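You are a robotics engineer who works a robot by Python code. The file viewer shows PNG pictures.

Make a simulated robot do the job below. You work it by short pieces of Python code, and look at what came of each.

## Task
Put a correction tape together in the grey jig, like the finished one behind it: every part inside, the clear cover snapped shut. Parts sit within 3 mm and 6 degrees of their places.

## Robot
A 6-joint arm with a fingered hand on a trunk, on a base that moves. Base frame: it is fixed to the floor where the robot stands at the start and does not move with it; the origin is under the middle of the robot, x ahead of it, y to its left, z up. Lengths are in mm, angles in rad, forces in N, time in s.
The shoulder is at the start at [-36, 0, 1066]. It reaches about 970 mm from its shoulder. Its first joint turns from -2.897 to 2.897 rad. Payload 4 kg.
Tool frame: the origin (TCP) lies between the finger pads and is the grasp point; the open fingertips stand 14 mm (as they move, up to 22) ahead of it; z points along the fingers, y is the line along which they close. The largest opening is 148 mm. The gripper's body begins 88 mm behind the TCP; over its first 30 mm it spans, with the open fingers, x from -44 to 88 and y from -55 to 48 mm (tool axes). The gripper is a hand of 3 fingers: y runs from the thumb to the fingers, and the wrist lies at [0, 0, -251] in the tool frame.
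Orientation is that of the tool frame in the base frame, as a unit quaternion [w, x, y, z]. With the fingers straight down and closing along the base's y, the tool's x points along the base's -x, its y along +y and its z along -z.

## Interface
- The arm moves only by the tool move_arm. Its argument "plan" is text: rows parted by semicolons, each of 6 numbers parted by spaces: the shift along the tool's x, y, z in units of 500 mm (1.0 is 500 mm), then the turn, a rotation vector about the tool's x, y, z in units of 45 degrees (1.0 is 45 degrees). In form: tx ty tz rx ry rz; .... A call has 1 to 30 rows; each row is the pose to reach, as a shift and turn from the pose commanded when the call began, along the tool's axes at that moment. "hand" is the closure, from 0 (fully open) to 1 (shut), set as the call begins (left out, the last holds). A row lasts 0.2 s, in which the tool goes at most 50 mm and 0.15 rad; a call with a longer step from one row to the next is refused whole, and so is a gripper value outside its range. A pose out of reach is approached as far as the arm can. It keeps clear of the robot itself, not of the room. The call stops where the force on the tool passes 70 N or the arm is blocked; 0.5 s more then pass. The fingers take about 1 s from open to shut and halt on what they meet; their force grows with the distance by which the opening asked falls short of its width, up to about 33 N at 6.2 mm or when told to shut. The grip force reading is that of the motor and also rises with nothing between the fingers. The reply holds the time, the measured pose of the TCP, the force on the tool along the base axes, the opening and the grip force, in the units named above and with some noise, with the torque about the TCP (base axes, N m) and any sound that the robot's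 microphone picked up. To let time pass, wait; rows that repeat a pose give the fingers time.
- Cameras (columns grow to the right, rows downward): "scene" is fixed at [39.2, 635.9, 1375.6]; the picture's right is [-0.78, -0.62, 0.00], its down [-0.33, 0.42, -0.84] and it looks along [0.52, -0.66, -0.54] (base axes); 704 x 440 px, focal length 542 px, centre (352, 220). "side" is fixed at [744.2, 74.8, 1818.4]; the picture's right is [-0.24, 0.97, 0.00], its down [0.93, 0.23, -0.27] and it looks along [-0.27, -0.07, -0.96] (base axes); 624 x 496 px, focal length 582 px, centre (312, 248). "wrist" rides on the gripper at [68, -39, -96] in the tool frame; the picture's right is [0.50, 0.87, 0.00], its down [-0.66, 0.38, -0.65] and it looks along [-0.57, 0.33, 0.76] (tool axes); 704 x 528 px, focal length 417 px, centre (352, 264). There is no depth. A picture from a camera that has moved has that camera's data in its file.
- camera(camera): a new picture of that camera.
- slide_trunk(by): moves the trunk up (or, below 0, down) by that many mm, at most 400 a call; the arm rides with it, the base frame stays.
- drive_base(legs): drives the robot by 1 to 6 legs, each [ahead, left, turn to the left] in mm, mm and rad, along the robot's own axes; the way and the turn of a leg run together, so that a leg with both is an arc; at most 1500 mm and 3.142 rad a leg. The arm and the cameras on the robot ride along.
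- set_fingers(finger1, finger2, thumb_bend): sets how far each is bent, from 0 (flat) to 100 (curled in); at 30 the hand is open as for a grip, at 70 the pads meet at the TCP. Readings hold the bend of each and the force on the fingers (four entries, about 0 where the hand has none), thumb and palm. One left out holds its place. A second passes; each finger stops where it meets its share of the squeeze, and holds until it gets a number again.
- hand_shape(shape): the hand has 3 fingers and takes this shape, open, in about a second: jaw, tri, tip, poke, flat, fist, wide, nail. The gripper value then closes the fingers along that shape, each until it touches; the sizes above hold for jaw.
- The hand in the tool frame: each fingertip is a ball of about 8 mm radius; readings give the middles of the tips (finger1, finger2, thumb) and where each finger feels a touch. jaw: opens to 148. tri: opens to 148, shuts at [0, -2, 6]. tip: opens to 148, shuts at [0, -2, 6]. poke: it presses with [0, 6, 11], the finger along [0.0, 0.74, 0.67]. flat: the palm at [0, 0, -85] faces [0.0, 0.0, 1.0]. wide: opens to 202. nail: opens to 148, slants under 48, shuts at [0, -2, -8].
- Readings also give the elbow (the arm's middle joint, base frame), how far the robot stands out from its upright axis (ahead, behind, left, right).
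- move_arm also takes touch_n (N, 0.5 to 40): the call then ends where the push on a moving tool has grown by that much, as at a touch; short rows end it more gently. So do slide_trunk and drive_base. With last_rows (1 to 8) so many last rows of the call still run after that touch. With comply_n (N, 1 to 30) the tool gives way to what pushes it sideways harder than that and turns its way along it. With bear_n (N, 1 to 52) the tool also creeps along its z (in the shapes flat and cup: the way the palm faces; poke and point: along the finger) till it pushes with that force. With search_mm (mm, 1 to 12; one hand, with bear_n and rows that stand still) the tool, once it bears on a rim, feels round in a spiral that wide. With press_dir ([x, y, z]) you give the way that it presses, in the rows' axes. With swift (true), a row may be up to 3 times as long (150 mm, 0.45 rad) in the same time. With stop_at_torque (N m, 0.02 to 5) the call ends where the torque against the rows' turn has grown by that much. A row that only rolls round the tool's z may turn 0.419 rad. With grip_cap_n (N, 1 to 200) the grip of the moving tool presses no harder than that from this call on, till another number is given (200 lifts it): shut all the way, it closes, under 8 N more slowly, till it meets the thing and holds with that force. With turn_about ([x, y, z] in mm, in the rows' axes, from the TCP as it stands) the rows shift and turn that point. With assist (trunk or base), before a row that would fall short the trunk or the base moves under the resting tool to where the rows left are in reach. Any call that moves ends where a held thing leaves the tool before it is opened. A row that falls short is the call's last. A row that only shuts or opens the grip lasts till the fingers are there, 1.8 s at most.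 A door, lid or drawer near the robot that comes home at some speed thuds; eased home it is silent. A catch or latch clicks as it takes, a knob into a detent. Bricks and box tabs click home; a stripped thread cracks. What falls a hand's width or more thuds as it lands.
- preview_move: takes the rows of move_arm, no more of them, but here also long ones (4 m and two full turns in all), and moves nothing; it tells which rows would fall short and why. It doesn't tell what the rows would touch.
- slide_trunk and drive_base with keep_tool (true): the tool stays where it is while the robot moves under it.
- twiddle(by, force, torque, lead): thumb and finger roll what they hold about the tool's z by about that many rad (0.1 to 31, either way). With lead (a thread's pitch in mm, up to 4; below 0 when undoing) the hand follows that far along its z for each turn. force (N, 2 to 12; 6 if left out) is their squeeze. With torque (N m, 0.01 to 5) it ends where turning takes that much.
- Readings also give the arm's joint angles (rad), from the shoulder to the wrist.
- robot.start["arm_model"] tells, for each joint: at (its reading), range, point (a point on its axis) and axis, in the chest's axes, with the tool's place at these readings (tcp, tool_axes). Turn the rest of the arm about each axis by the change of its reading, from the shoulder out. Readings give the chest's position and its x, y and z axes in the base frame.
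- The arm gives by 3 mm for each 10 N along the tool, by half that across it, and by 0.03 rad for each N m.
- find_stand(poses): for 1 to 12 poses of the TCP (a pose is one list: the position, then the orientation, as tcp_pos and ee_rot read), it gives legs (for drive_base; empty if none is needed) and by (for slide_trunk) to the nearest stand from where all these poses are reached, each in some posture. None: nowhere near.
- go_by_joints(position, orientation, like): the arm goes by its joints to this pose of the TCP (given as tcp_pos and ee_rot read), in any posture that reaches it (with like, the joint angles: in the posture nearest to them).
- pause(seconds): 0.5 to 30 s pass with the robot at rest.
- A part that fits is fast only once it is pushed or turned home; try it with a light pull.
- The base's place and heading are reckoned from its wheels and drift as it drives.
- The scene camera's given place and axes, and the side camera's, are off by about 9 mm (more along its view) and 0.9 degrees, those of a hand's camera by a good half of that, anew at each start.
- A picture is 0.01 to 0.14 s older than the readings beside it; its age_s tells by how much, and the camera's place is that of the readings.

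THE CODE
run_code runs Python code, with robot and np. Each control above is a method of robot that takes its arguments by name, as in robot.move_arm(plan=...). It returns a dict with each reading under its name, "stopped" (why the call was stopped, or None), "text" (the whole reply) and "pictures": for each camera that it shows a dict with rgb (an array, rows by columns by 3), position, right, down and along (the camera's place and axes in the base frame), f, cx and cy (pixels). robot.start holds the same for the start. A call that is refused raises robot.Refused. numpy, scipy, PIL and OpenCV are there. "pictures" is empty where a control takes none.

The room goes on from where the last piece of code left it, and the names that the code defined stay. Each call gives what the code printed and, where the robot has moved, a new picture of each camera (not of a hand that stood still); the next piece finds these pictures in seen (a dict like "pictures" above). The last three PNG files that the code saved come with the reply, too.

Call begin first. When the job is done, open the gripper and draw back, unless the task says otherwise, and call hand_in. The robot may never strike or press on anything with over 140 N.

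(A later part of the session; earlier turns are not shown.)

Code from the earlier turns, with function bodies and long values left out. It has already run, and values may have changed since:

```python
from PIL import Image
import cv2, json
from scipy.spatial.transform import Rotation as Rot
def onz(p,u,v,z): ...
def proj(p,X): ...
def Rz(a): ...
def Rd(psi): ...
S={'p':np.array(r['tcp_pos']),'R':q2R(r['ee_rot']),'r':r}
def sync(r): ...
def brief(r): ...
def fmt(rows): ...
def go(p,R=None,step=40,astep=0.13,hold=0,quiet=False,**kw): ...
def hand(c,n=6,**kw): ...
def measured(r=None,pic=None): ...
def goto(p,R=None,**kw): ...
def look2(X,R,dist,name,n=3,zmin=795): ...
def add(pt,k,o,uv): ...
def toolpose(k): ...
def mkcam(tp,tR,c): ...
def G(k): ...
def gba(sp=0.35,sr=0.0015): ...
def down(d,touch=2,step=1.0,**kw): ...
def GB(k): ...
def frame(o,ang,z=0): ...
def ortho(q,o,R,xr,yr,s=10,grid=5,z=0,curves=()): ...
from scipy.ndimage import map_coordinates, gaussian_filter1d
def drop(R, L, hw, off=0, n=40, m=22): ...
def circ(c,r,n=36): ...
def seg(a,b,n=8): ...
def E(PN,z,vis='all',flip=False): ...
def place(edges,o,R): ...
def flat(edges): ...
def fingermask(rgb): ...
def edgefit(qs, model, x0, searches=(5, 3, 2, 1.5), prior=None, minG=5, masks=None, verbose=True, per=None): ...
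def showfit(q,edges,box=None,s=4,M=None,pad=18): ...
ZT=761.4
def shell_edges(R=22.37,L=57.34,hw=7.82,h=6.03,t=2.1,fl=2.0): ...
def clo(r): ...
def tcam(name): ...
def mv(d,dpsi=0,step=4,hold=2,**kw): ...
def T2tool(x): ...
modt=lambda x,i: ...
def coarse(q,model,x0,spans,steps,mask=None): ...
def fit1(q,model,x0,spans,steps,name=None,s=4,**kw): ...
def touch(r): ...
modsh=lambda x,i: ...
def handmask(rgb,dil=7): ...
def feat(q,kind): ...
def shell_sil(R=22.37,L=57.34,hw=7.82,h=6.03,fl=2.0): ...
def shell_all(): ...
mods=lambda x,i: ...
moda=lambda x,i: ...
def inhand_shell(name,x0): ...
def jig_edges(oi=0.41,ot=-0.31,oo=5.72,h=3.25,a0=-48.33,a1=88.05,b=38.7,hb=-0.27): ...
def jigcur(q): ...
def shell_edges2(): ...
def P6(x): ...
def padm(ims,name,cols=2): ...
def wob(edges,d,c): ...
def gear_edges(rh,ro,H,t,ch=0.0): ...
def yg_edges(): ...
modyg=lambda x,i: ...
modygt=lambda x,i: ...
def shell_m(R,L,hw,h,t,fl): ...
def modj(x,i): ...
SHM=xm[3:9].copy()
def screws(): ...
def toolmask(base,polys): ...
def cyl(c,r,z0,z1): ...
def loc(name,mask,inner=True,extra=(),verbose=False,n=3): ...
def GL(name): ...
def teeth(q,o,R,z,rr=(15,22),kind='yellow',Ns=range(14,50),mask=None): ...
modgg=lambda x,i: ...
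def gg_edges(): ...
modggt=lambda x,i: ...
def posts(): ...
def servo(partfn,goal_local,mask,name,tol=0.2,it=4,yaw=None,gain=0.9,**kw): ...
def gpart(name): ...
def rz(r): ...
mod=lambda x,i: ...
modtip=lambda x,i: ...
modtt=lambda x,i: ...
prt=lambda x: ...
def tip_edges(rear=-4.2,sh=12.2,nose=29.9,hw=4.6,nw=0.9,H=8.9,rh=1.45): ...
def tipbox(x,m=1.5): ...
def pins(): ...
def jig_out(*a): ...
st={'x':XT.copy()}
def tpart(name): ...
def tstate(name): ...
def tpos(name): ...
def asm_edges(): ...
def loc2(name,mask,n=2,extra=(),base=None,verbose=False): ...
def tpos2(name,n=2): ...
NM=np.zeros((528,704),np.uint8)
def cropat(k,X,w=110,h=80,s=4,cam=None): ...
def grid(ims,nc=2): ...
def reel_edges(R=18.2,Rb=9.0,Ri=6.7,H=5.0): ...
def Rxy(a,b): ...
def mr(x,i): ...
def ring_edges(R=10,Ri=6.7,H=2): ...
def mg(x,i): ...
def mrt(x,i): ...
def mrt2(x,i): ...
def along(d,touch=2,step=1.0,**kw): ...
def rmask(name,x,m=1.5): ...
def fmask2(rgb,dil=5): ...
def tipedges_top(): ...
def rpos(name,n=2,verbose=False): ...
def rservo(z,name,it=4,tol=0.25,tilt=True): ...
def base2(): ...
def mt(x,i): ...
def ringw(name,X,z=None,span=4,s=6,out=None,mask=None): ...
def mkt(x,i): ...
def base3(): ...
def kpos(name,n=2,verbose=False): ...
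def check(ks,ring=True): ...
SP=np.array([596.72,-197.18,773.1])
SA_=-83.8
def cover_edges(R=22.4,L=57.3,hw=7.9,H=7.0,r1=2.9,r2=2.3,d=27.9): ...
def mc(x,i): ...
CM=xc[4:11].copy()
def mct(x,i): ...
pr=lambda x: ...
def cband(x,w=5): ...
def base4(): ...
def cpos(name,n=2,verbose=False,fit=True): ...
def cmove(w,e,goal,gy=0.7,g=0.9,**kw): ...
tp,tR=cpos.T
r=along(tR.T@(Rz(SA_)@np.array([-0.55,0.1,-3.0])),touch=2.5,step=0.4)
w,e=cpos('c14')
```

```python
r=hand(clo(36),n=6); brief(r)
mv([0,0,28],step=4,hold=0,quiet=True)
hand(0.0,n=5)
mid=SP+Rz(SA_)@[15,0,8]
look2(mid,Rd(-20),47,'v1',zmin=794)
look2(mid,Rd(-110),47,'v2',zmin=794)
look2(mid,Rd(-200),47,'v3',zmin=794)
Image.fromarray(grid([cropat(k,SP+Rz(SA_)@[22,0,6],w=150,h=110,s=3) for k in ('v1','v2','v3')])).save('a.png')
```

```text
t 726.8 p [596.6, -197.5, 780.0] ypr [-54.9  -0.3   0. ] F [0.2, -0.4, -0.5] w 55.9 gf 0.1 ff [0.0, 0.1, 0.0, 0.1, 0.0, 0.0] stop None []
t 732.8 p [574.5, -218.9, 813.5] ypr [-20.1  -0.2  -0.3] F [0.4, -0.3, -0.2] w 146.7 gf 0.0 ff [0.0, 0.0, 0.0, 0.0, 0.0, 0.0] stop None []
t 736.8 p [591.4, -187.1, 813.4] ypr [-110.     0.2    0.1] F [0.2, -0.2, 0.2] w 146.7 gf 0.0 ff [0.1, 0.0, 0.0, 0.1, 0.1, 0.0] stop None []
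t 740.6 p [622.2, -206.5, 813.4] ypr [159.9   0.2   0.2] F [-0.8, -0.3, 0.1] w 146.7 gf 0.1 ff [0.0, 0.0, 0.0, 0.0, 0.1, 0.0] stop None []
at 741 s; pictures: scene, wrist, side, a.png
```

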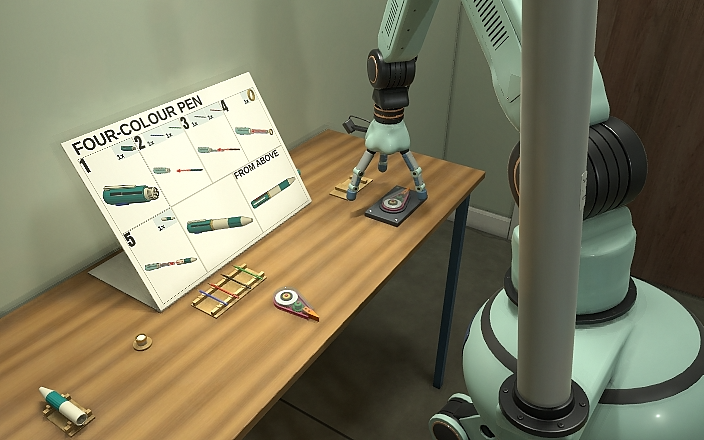

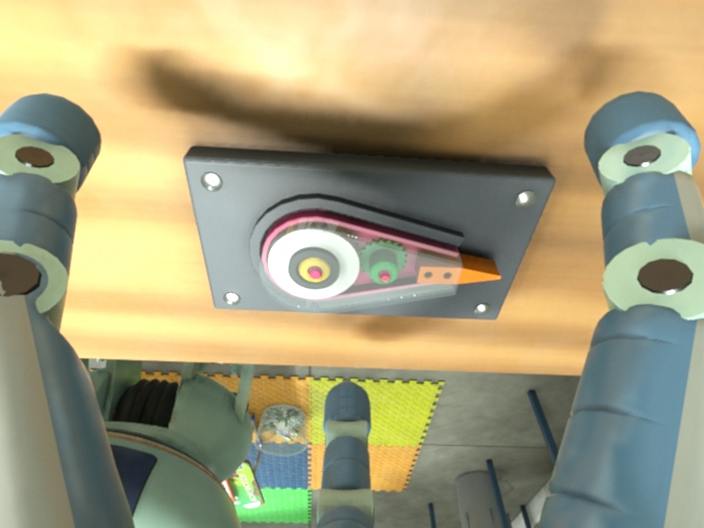

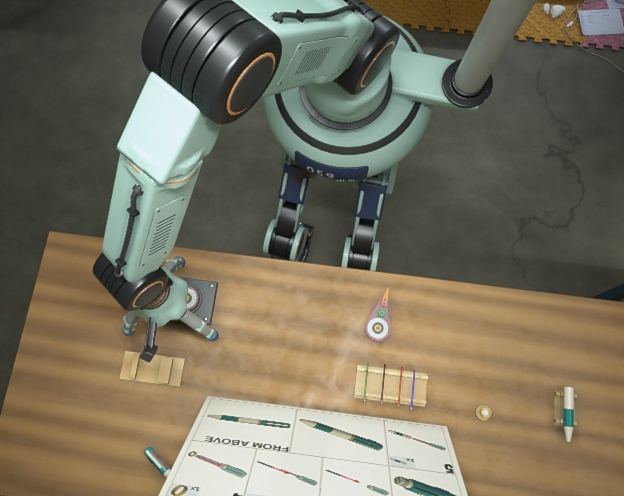

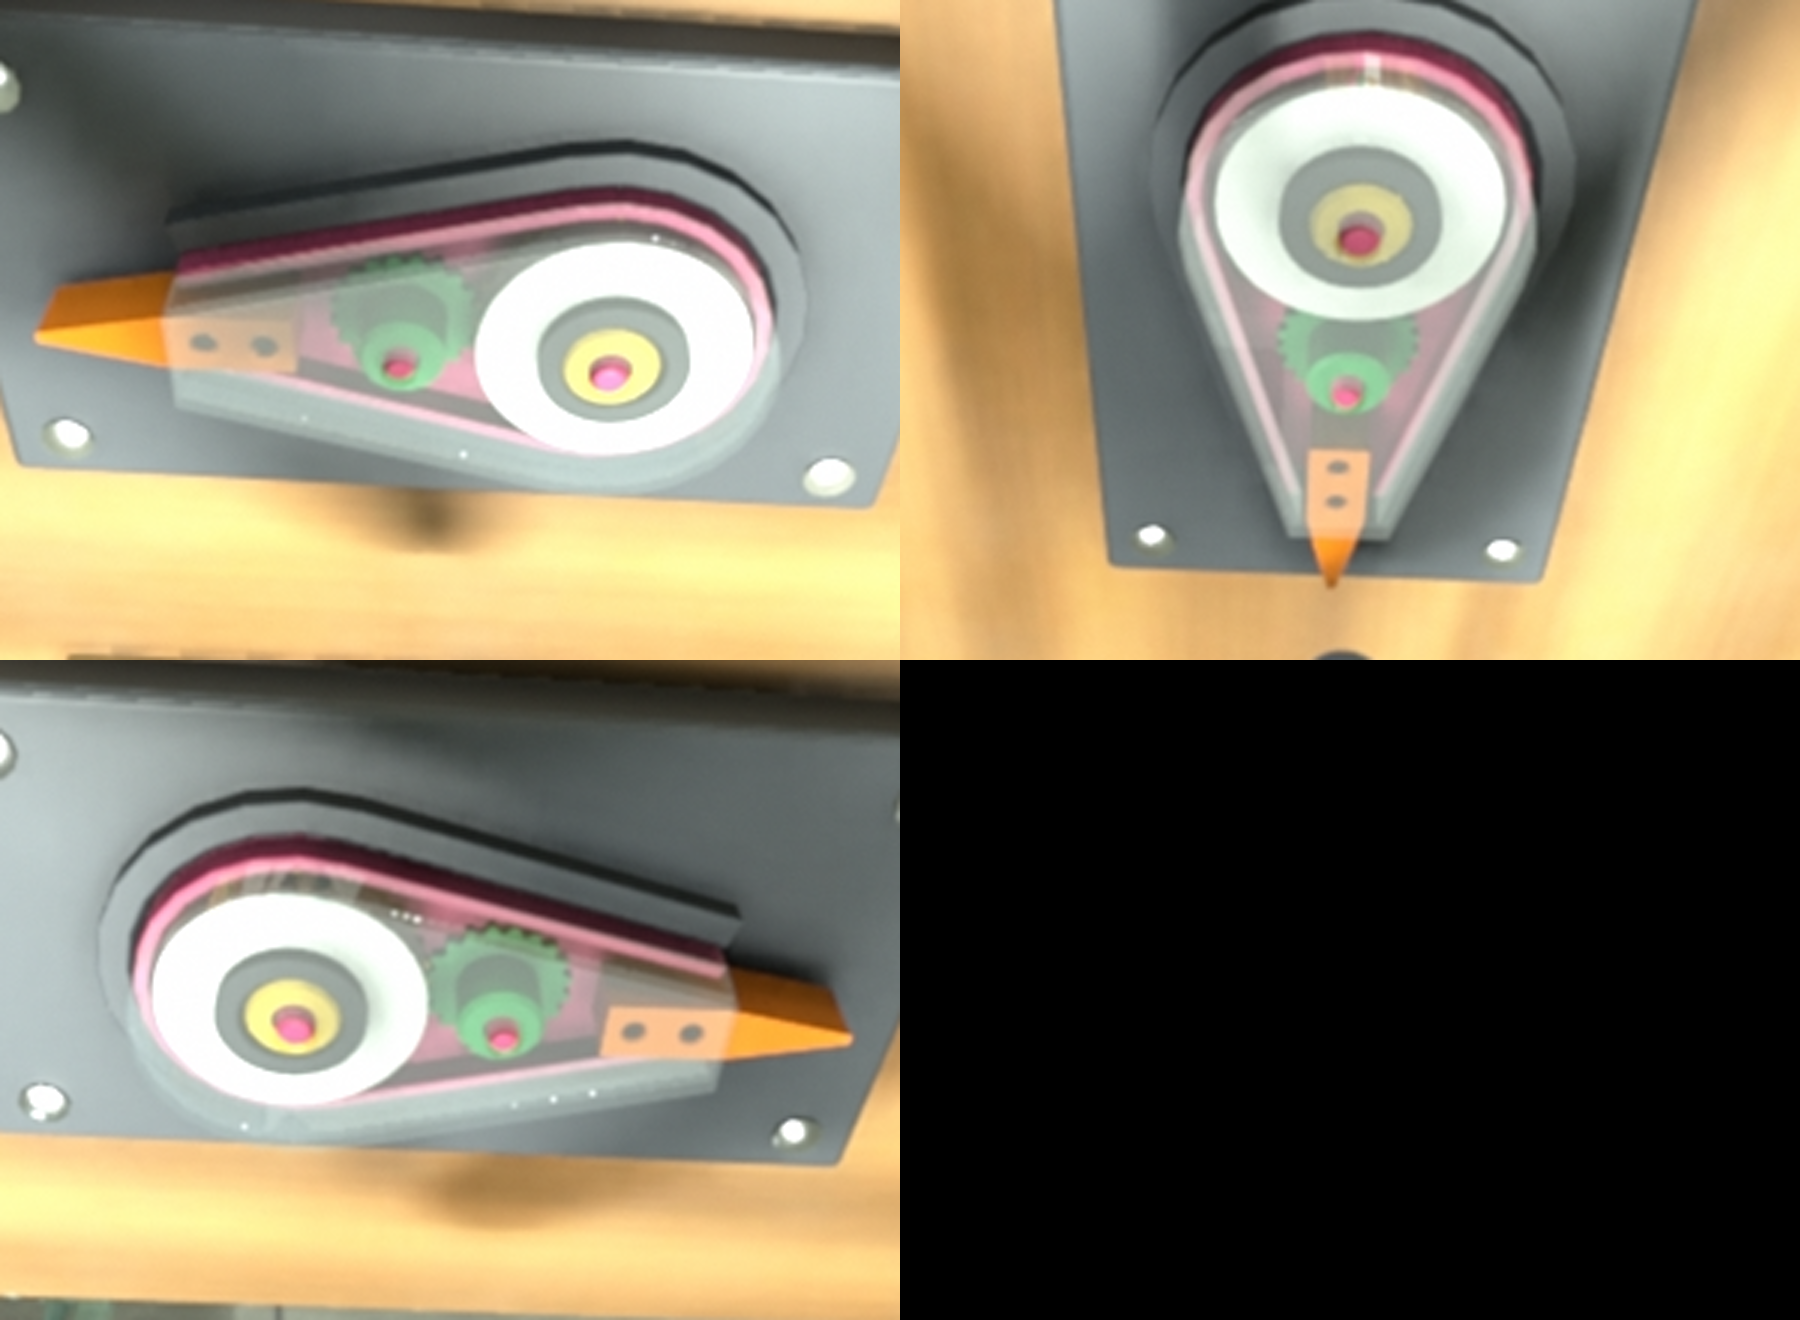

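```python
def covercheck(ks):
    qs=[];Ss=[]
    for k in ks:
        loc2(k,NM,n=0,base=[E(drop(*SHM[:3]),SHM[3],'front')]+base2()[1:]); qs.append(GL(k)); Ss.append(loc.S); print(k,loc.S)
    def m(x,i):
        o,a=Ss[i]; return place(cover_edges(*CM)[:1]+cover_edges(*CM)[2:3],o+Rz(a)@x[:3],Rz(a)@Rot.from_euler('ZYX',x[3:6],degrees=True).as_matrix())
    x=edgefit(qs,m,[0,0,14.4,0,0,0],searches=(3,2,1.5),masks=[NM]*len(ks),minG=2)
    covercheck.im=grid([showfit(qs[i],m(x,i),M=edgefit.M[i],s=4) for i in range(len(ks))],2); return x
x=covercheck(['v1','v2','v3']); Image.fromarray(covercheck.im).save('a.png')
go([600,-205,835],Rd(-120),step=20,quiet=True)
r=robot.hand_shape(shape='poke'); S['r']=r; r=robot.pause(seconds=1); S['r']=r; print(r['fingertips'])
for lx in (13,-9,40):
    X=SP+Rz(SA_)@[lx,0,0]; goto([X[0]+0.5,X[1]+0.3,807],Rd(-120),step=8)
    r=down(12,touch=2,step=0.6); z0=measured()[0][2]
    r=robot.move_arm(plan=fmt([np.zeros(6)]*12),bear_n=12,press_dir=[0,0,1]); sync(r); brief(r)
    print('x',lx,'touch z %.1f'%z0,[l for l in r['text'].split('\n') if any(k in l for k in ('heard','mean'))])
    go([X[0]+0.5,X[1]+0.3,808],Rd(-120),step=3,quiet=True)
```

```text
v1 (array([ 596.4 , -197.49,  773.1 ]), np.float64(-83.23329784321413))
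v2 (array([ 596.4 , -197.54,  773.1 ]), np.float64(-83.51549727992462))
v3 (array([ 596.53, -197.65,  773.1 ]), np.float64(-83.7924367581889))
fit [ 0.08 -0.07 15.18  0.72  0.4  -0.32] n [47, 63, 40] medres 0.11 px
[[16.9, 9.3, -32.0], [-17.2, 9.4, -31.5], [0.2, -0.6, 6.6]]
t 747.8 p [598.6, -210.2, 808.7] ypr [-120.3   -0.4    0. ] F [-0.2, 0.4, -0.5] w 0.1 gf 0.1 ff [0.0, 0.1, 0.0, 0.0, 0.0, 0.0] stop None []
t 750.4 p [599.5, -210.1, 801.8] ypr [-120.3   -0.4    0. ] F [0.1, -0.8, 0.6] w 0.1 gf 0.0 ff [0.0, 0.0, 0.0, 0.0, 0.3, 0.1] stop stopped in row 10: the force on the tool changed by as much as was asked; the commanded pose now lies on the row's line, as far along as the tool got ["stopped in row 10: the force on the tool changed by as much as was asked; the commanded pose now lies on the row's line, as far along as the tool got"]
t 753.1 p [599.4, -210.0, 801.5] ypr [-120.3   -0.5    0.1] F [-0.7, 1.8, 12.2] w 0.1 gf 0.1 ff [0.0, 0.0, 0.0, 0.1, 12.5, 0.0] stop None ['touch: [-, -, [1.0, 1.2, 14.9]]']
x 13 touch z 801.8 ['mean force: [-2.41, 1.34, 11.53]']
t 756.3 p [598.0, -187.9, 806.6] ypr [-120.2   -0.1   -0.1] F [-0.7, 0.4, -0.5] w 0.1 gf 0.2 ff [0.0, 0.0, 0.1, 0.1, 0.0, 0.1] stop None []
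t 758.7 p [597.4, -189.6, 802.8] ypr [-120.2   -0.1   -0.2] F [0.5, -0.5, -0.7] w 0.1 gf 0.2 ff [0.0, 0.1, 0.0, 0.1, 0.3, 0.0] stop stopped in row 9: the force on the tool changed by as much as was asked; the commanded pose now lies on the row's line, as far along as the tool got ["stopped in row 9: the force on the tool changed by as much as was asked; the commanded pose now lies on the row's line, as far along as the tool got"]
t 761.6 p [597.3, -187.7, 802.5] ypr [-120.2    0.2   -0.3] F [-1.4, 0.8, 13.0] w 0.1 gf 0.0 ff [0.0, 0.1, 0.0, 0.1, 13.2, 0.0] stop None ['touch: [-, -, [-0.4, -0.1, 14.8]]']
x -9 touch z 802.8 ['mean force: [-1.64, 1.01, 11.45]']
t 765.4 p [601.8, -236.9, 805.5] ypr [-120.     0.1   -0.1] F [-0.7, 1.4, -0.4] w 0.1 gf 0.1 ff [0.1, 0.1, 0.0, 0.0, 0.0, 0.1] stop None []
t 768.0 p [601.5, -236.1, 803.7] ypr [-120.     0.1   -0.1] F [0.4, 0.7, 0.7] w 0.1 gf 0.1 ff [0.0, 0.0, 0.0, 0.1, 1.0, 0.1] stop stopped in row 10: the force on the tool changed by as much as was asked; the commanded pose now lies on the row's line, as far along as the tool got ['touch: [-, -, [-0.2, 0.5, 15.6]]', "stopped in row 10: the force on the tool changed by as much as was asked; the commanded pose now lies on the row's line, as far along as the tool got"]
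t 771.0 p [601.4, -236.3, 800.8] ypr [-119.9   -0.1    0.1] F [0.7, -1.0, 12.1] w 0.1 gf 0.1 ff [0.1, 0.1, 0.0, 0.0, 12.2, 0.0] stop None ['touch: [-, -, [-0.4, 2.3, 14.8]]']
x 40 touch z 803.7 ['mean force: [-1.3, 0.71, 10.62]']
at 772 s; pictures: scene, wrist, side, a.png
```

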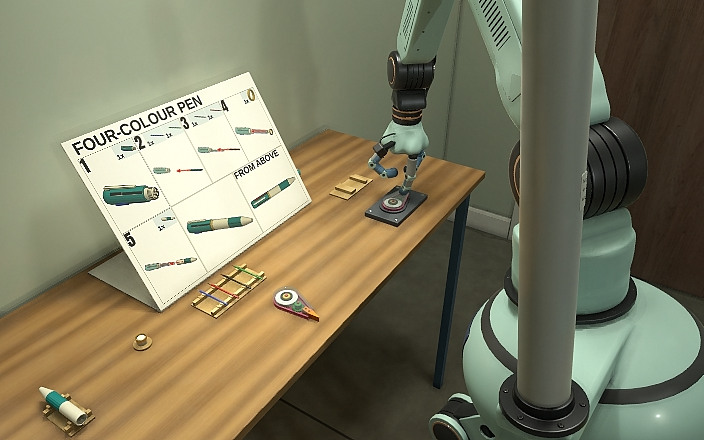

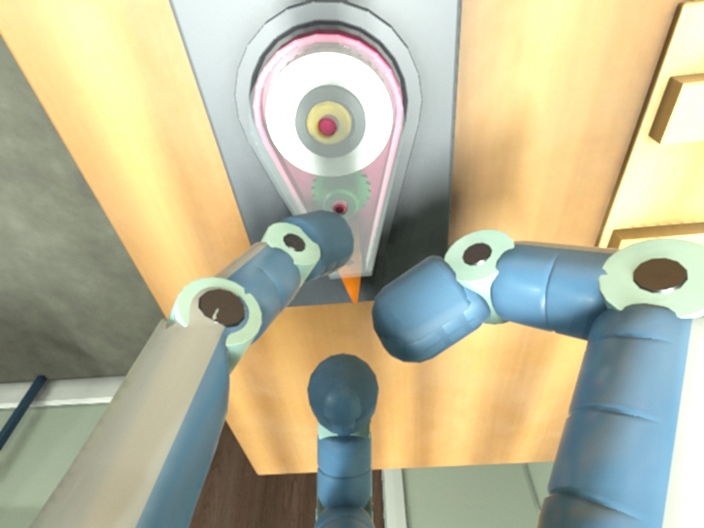

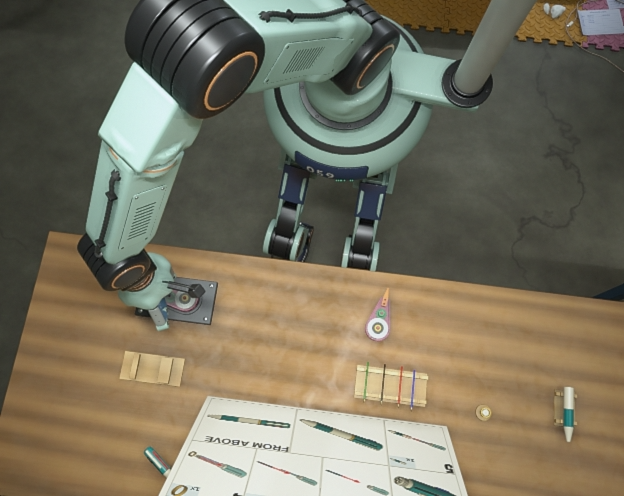

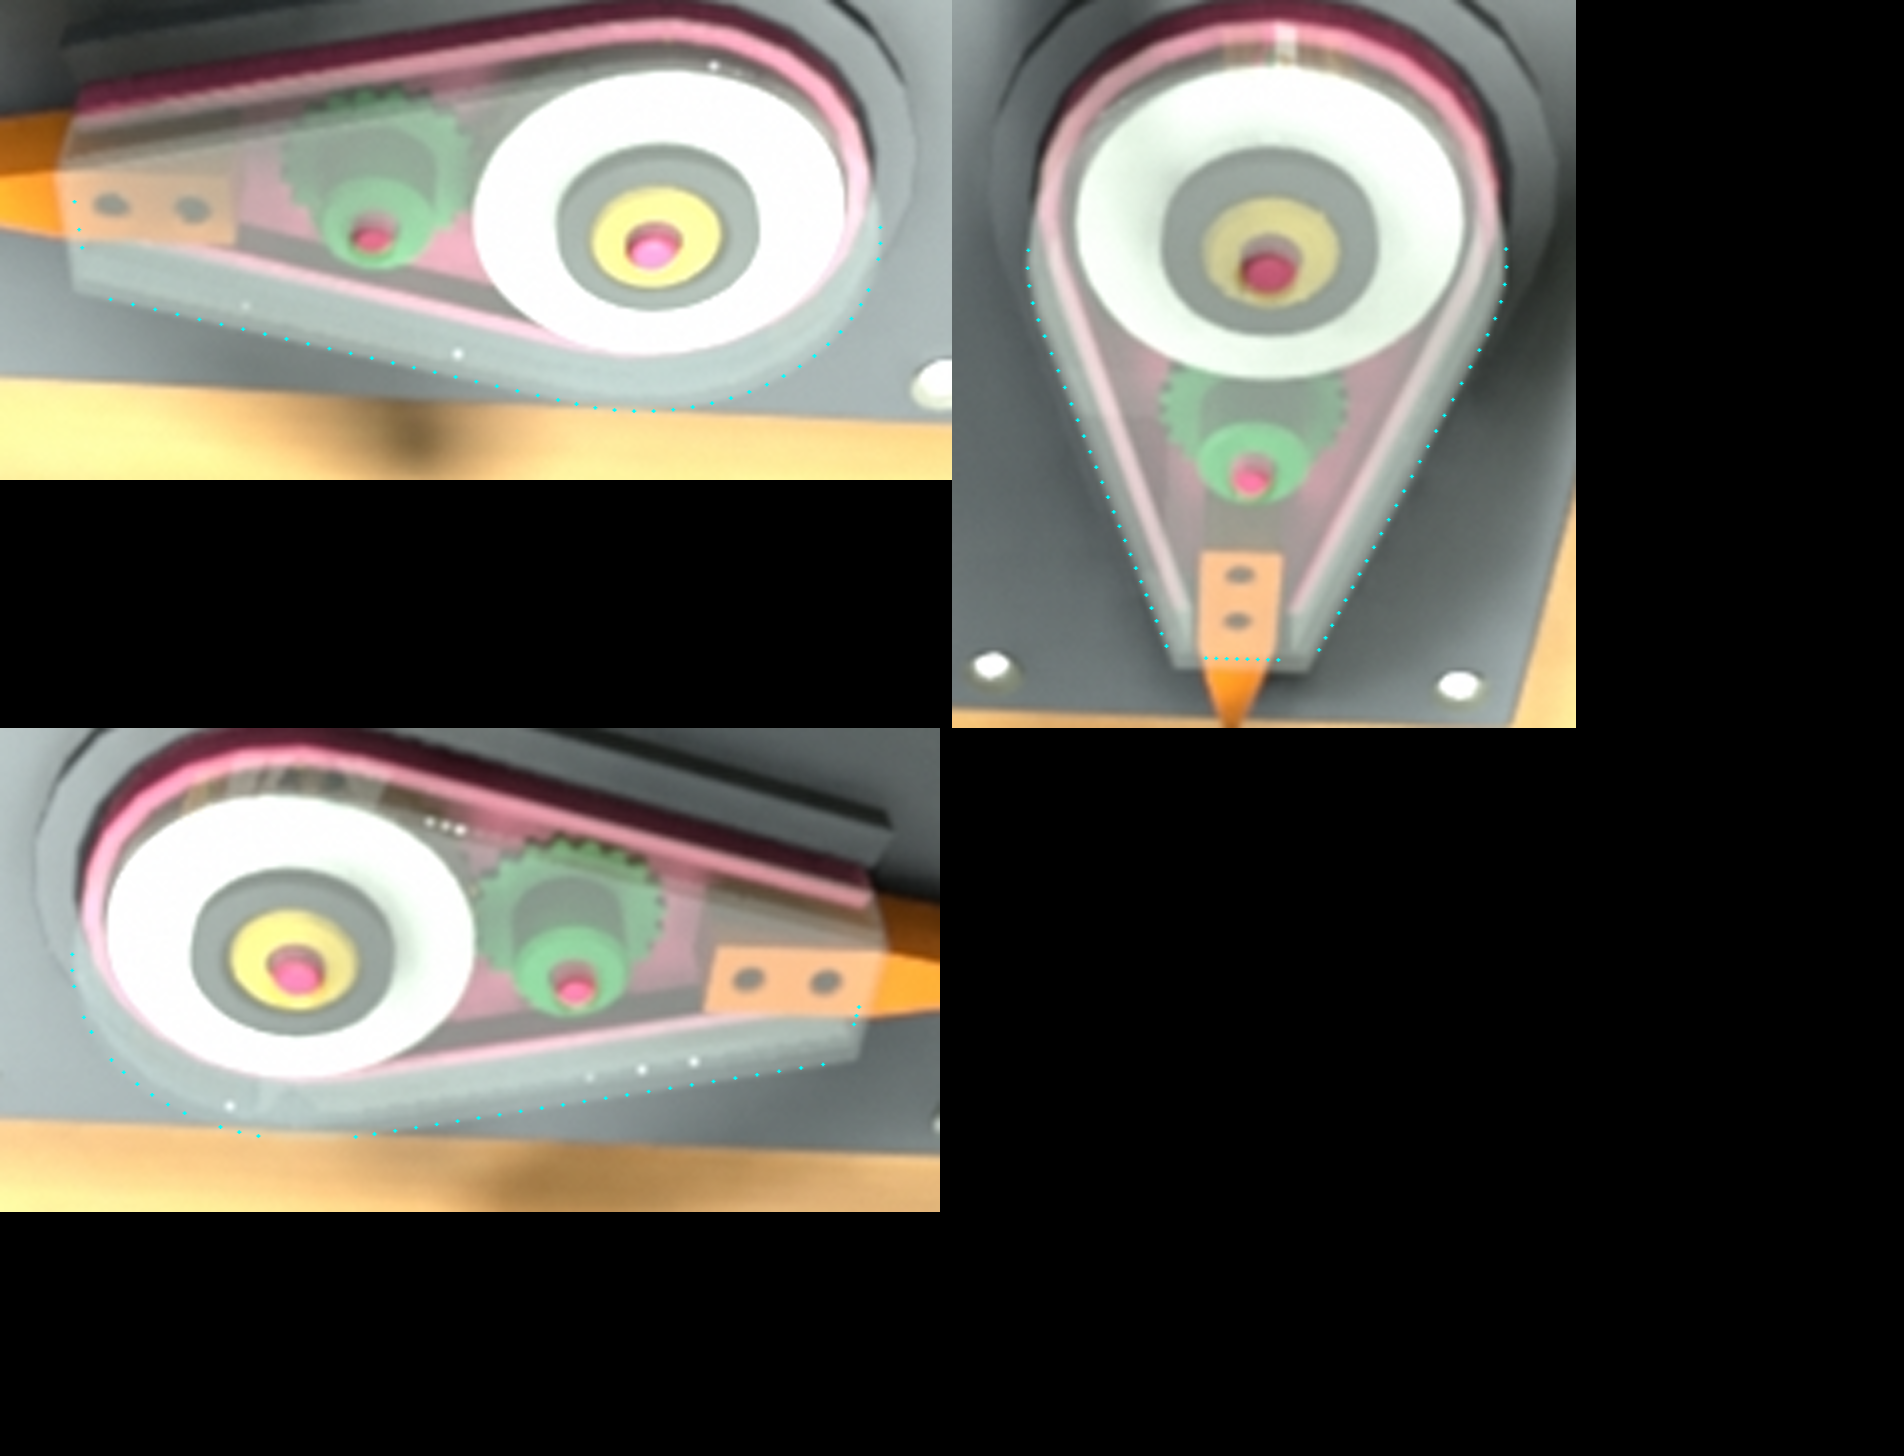

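```python
mv([0,0,25],step=10,quiet=True)
r=robot.hand_shape(shape='tip'); S['r']=r
look2(mid,Rd(-200),47,'v6',zmin=794)
look2(mid,Rd(-110),47,'v5',zmin=794)
look2(mid,Rd(-24),47,'v4',zmin=794)
x=covercheck(['v4','v5','v6'])
print(onz(G('s0'),0,0,770)*0, [ (k,toolpose(k)[0]) for k in ('s0','s1','s2')])
uv=proj(G('s0'),np.array([[572,153,770.]]))[0]; print(uv)
b=onz(G('s0'),uv[0]-110+405/4,uv[1]-80+330/4,ZT+14); g=onz(G('s0'),uv[0]-110+183/4,uv[1]-80+323/4,ZT+14); print(b,g,np.degrees(np.arctan2(*(g-b)[[1,0]])))
```

```text
t 777.7 p [624.4, -205.1, 810.8] ypr [160.2   0.1   0.1] F [0.0, -0.5, -0.1] w 147.0 gf 0.0 ff [0.0, 0.0, 0.0, 0.0, 0.1, 0.0] stop None []
t 781.5 p [591.8, -187.2, 814.1] ypr [-109.6    0.1   -0.1] F [0.4, -0.4, 0.2] w 147.0 gf 0.1 ff [0.1, 0.0, 0.1, 0.0, 0.0, 0.0] stop None []
t 785.1 p [572.7, -219.2, 813.3] ypr [-24.1  -0.1  -0.1] F [-0.5, -0.3, -0.4] w 147.0 gf 0.0 ff [0.0, 0.1, 0.1, 0.0, 0.0, 0.0] stop None []
v4 (array([ 596.74, -198.74,  773.1 ]), np.float64(-83.102903387281))
v5 (array([ 596.77, -197.45,  773.1 ]), np.float64(-83.56373855488482))
v6 (array([ 596.87, -198.69,  773.1 ]), np.float64(-83.71664266747297))
fit [-0.01 -0.23 15.12  0.54  0.21  0.03] n [48, 63, 36] medres 0.11 px
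[0. 0. 0.] [('s0', array([562.27, 165.19, 852.15])), ('s1', array([563.54, 185.64, 816.97])), ('s2', array([561.66, 241.52, 826.51]))]
[366.33 262.12]
[567.45 152.71 775.4 ] [539.81 153.67 775.4 ] 178.02588313730973
at 785 s; pictures: scene, wrist, side
```

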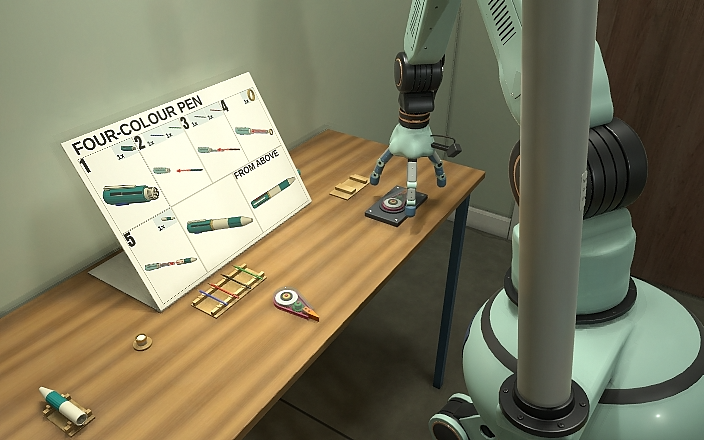

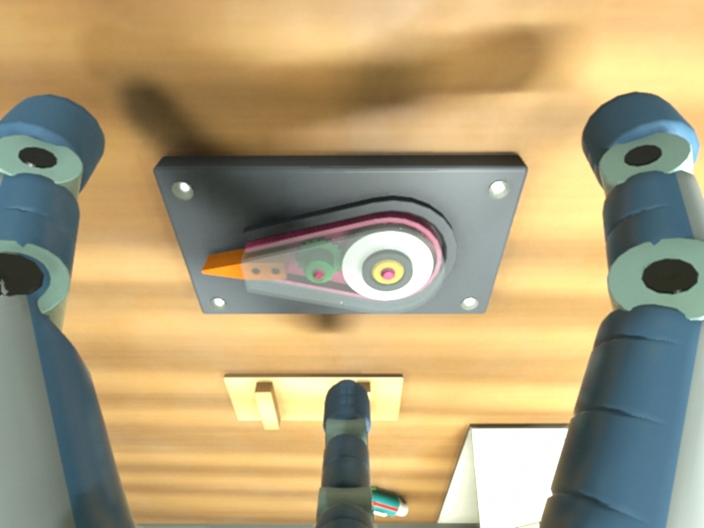

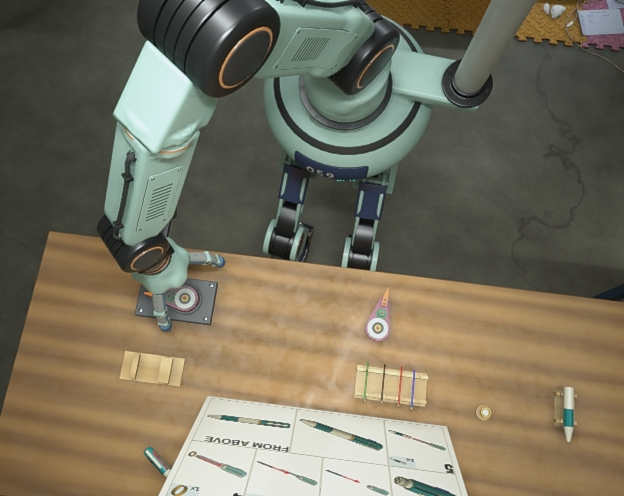

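```python
SS=np.array([567.45,152.7,ZT]); sa=178.0; smid=SS+Rz(sa)@[15,0,8]
go([565,-150,850],Rd(-60),step=30,quiet=True)
go([560,140,850],Rd(-122),step=35,quiet=True)
look2(smid,Rd(-122.2),65,'w4',zmin=795)
look2(smid,Rd(-208.2),65,'w5',zmin=795)
look2(smid,Rd(-280),65,'w6',zmin=795)
Image.fromarray(grid([cropat('v4',SP+Rz(SA_)@[22,0,6],w=135,h=75,s=3),cropat('w4',SS+Rz(sa)@[22,0,6],w=135,h=75,s=3),cropat('v5',SP+Rz(SA_)@[22,0,6],w=135,h=110,s=3),cropat('w5',SS+Rz(sa)@[22,0,6],w=135,h=110,s=3),cropat('v6',SP+Rz(SA_)@[22,0,6],w=135,h=75,s=3),cropat('w6',SS+Rz(sa)@[22,0,6],w=135,h=75,s=3)])).save('a.png')
```

```text
t 790.5 p [551.6, 189.2, 814.6] ypr [-122.1   -0.     0.3] F [1.1, 0.3, 0.0] w 147.0 gf 0.1 ff [0.1, 0.1, 0.1, 0.0, 0.1, 0.0] stop None []
t 794.2 p [589.4, 156.5, 816.3] ypr [151.8  -0.3  -0.1] F [-0.2, -0.2, -0.4] w 147.0 gf 0.1 ff [0.0, 0.0, 0.0, 0.1, 0.1, 0.0] stop None []
!! ended off target by 25.9
!! ended off target by 24.2
t 796.0 p [582.4, 138.1, 814.4] ypr [120.   -1.9  -0.1] F [-0.3, 0.0, 0.2] w 147.0 gf 0.1 ff [0.0, 0.0, 0.0, 0.1, 0.0, 0.0] stop None ['out of reach, approached as far as the arm can: row 1 (row 1: joint 6 at its end (1 is at the shoulder); short by 2.0 mm and 0.07 rad)']
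at 796 s; pictures: scene, wrist, side, a.png
```

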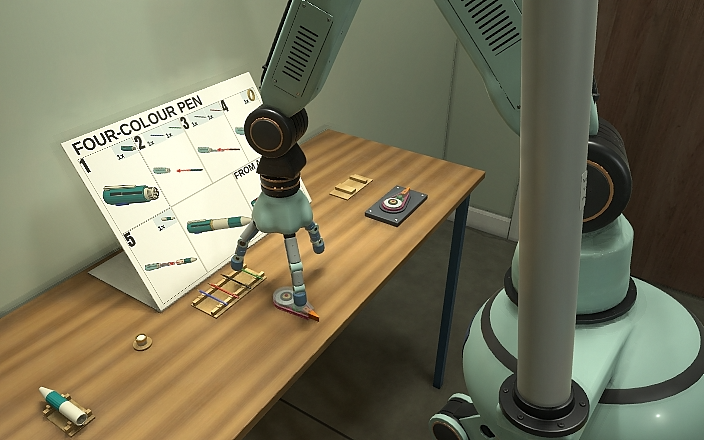

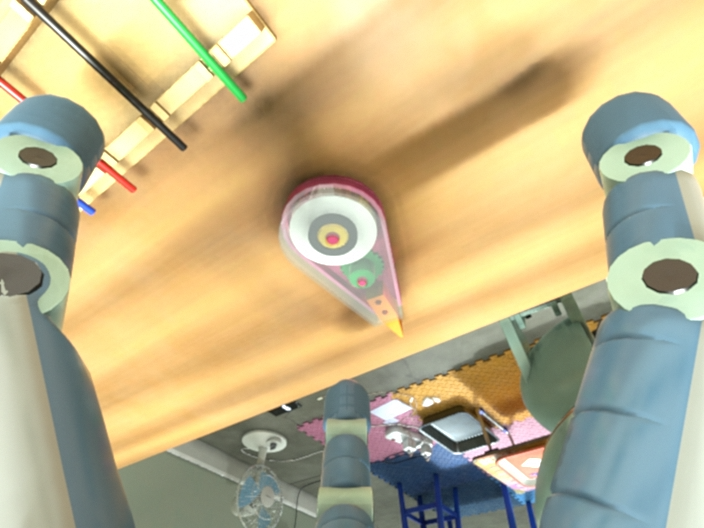

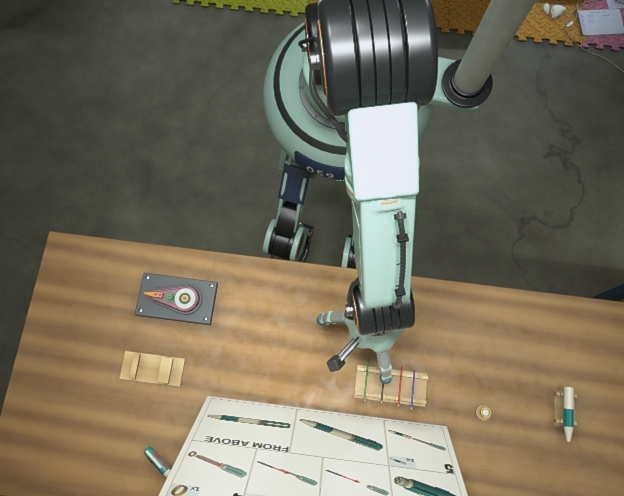

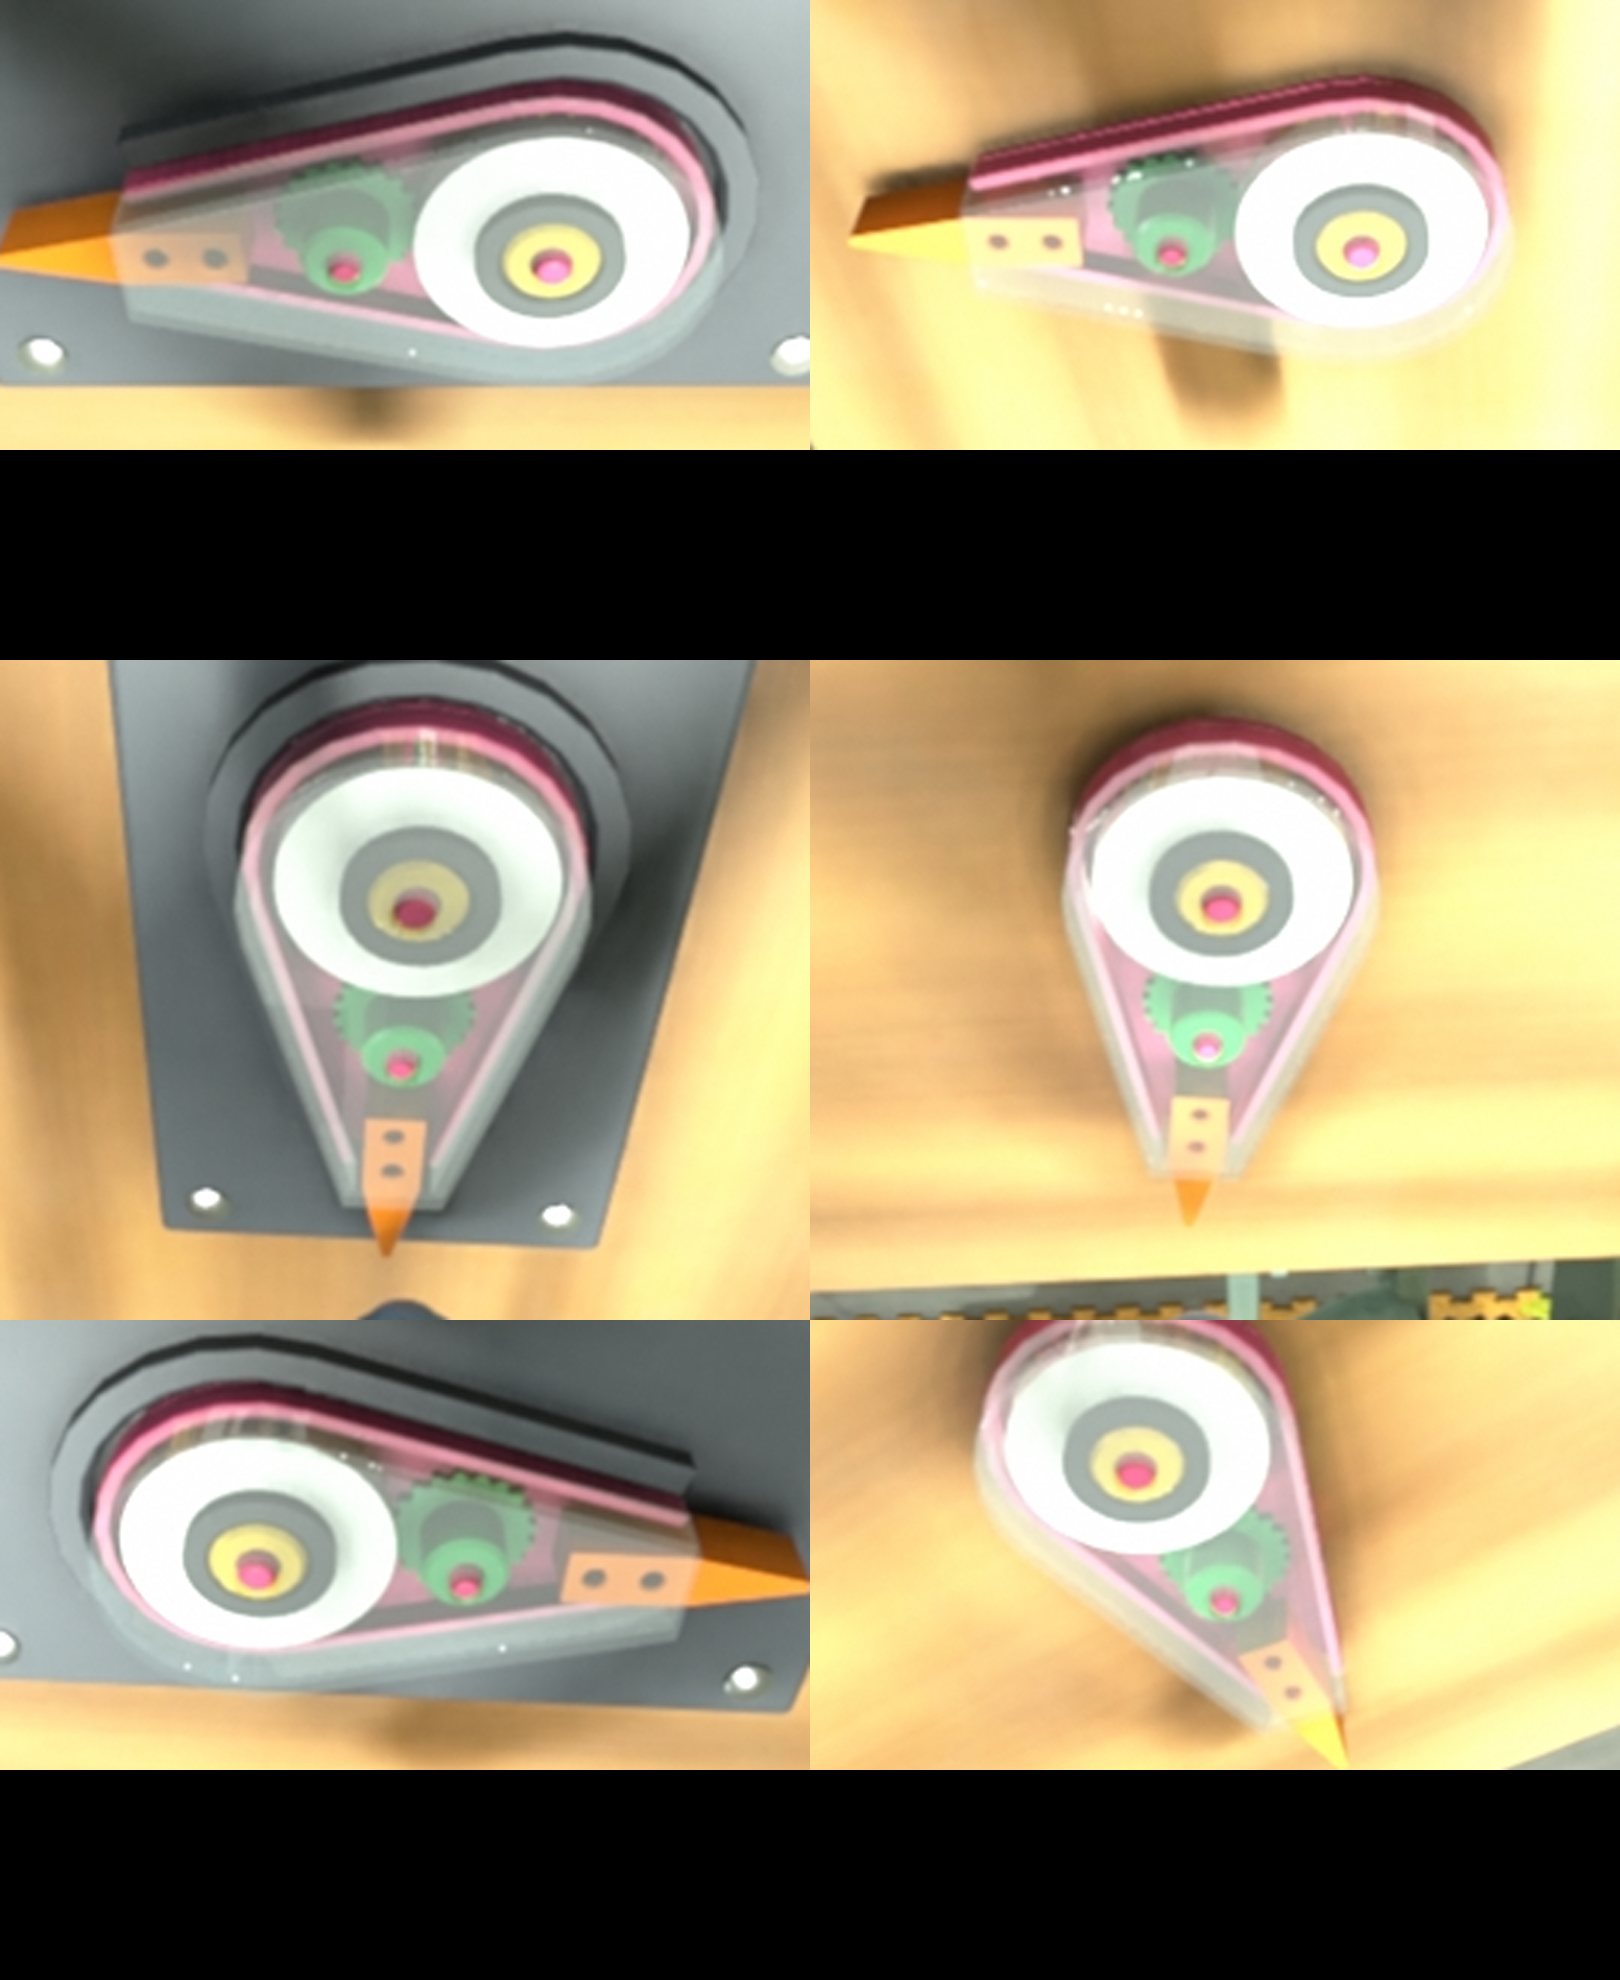

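```python
def cmpfit(k,o,a):
    q=G(k); ed=[E(drop(*SHM[:3]),SHM[3],'both')]+base2()[1:]
    m=lambda x,i: place(ed,o+x[:3],Rz(a+x[3]))
    x=coarse(q,m,np.zeros(4),(3,3),(0.3,0.3),mask=NM); x=edgefit([q],m,x,searches=(2,1.5,1.5),masks=[NM],verbose=False,prior=lambda x:[x[2]/0.1])
    oo=o+x[:3]; R=Rz(a+x[3])
    # vertical section through the far wall: sample colours on the wall's outer surface for heights 0..19
    Pp,N=drop(*SHM[:3],n=60,m=40); vd=q['position']-(oo+np.c_[Pp,np.zeros(len(Pp))]@R.T); vd/=np.linalg.norm(vd,axis=1)[:,None]; fc=(vd*(np.c_[N,np.zeros(len(N))]@R.T)).sum(1)
    zs=np.arange(0,20,0.1); rows=[]
    for z in zs:
        uv=proj(q,oo+np.c_[Pp,np.full(len(Pp),z)]@R.T)-0.5; rows.append(np.stack([map_coordinates(q['rgb'][...,c].astype(float),[uv[:,1],uv[:,0]],order=1) for c in range(3)],-1))
    im=np.array(rows); out=[]
    for sel in (fc<-0.45,fc>0.4):
        if sel.sum()<3: continue
        g=np.linalg.norm(np.gradient(im[:,sel],axis=0),axis=2).mean(1); pk=[(round(zs[i],1),round(g[i],1)) for i in range(1,len(g)-1) if g[i]>g[i-1] and g[i]>=g[i+1] and g[i]>0.6]; out.append([(float(a_),float(b_)) for a_,b_ in pk])
    print(k,x,'\n  far',out[0],'\n  near',out[-1])
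    return cv2.resize(im[::-1].astype(np.uint8),(840,400))
ims=[cmpfit('v4',SP,SA_),cmpfit('w4',SS,sa),cmpfit('v5',SP,SA_),cmpfit('w5',SS,sa),cmpfit('v6',SP,SA_),cmpfit('w6',SS,sa)]
Image.fromarray(grid(ims)).save('a.png')
```

```text
v4 [ 0.07 -2.24  0.79  0.67] 
  far [(1.2, 1.0), (1.6, 1.0), (2.3, 1.1), (4.2, 4.4), (5.2, 1.6), (6.5, 5.2), (13.1, 2.3), (14.9, 4.1), (17.1, 1.0), (17.5, 0.9), (18.3, 0.9), (19.3, 0.9), (19.8, 0.9)] 
  near [(2.2, 4.6), (6.4, 10.6), (9.9, 7.2), (13.1, 4.5), (15.4, 6.9), (16.7, 1.9), (18.2, 0.9), (18.8, 0.7), (19.3, 0.7), (19.6, 0.7)]
w4 [-0.54  1.18  0.09 -0.49] 
  far [(1.2, 0.9), (2.4, 0.7), (4.4, 3.3), (5.6, 1.1), (6.6, 2.5), (12.8, 1.9), (14.9, 2.2)] 
  near [(1.4, 3.8), (2.9, 4.2), (6.5, 12.9), (9.8, 9.0), (13.2, 5.3), (15.1, 4.9), (15.3, 4.8), (16.9, 1.4), (17.7, 1.0), (18.0, 1.0), (18.4, 1.0), (18.8, 1.0), (19.2, 0.9), (19.6, 0.9)]
v5 [-0.02 -1.    0.61  0.39] 
  far [(0.4, 1.8), (1.2, 1.7), (2.5, 1.2), (3.3, 0.8), (6.5, 11.3), (10.0, 6.8), (13.3, 3.9), (15.7, 9.3)] 
  near [(0.4, 1.8), (1.2, 1.7), (2.5, 1.2), (3.3, 0.8), (6.5, 11.3), (10.0, 6.8), (13.3, 3.9), (15.7, 9.3)]
w5 [ 0.68  0.73 -0.19 -0.56] 
  far [(1.2, 1.7), (3.6, 0.7), (4.1, 0.8), (6.6, 9.6), (10.1, 5.0), (13.1, 4.0), (15.4, 7.6)] 
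  near [(1.2, 1.7), (3.6, 0.7), (4.1, 0.8), (6.6, 9.6), (10.1, 5.0), (13.1, 4.0), (15.4, 7.6)]
v6 [ 0.65 -1.83 -0.27  0.21] 
  far [(0.2, 1.4), (0.9, 1.2), (1.3, 1.3), (1.6, 1.2), (1.9, 1.2), (2.3, 1.1), (2.7, 1.1), (4.6, 5.5), (6.6, 4.5), (11.3, 1.8), (12.7, 2.2), (14.9, 3.3), (16.7, 1.1), (17.3, 0.9), (17.6, 0.9), (18.2, 0.9), (18.5, 0.9), (19.4, 1.0)] 
  near [(2.1, 5.9), (4.0, 1.1), (6.7, 12.9), (9.8, 8.3), (11.6, 1.5), (13.6, 4.4), (13.8, 4.4), (14.3, 4.9), (15.1, 3.7), (15.6, 3.4), (16.9, 1.6), (17.4, 1.2), (17.8, 1.2), (18.2, 1.2), (18.7, 1.1), (19.2, 1.1), (19.6, 1.1)]
w6 [ 0.78  0.88 -0.37 -0.96] 
  far [(1.5, 0.9), (3.5, 4.1), (6.5, 2.1), (12.8, 1.8), (14.8, 2.6)] 
  near [(0.4, 1.7), (1.1, 1.7), (1.5, 1.8), (2.5, 0.8), (3.0, 0.8), (3.8, 0.8), (4.3, 0.8), (6.7, 8.8), (10.1, 5.0), (13.2, 4.3), (14.2, 2.6), (15.4, 6.7)]
at 796 s; pictures: a.png
```

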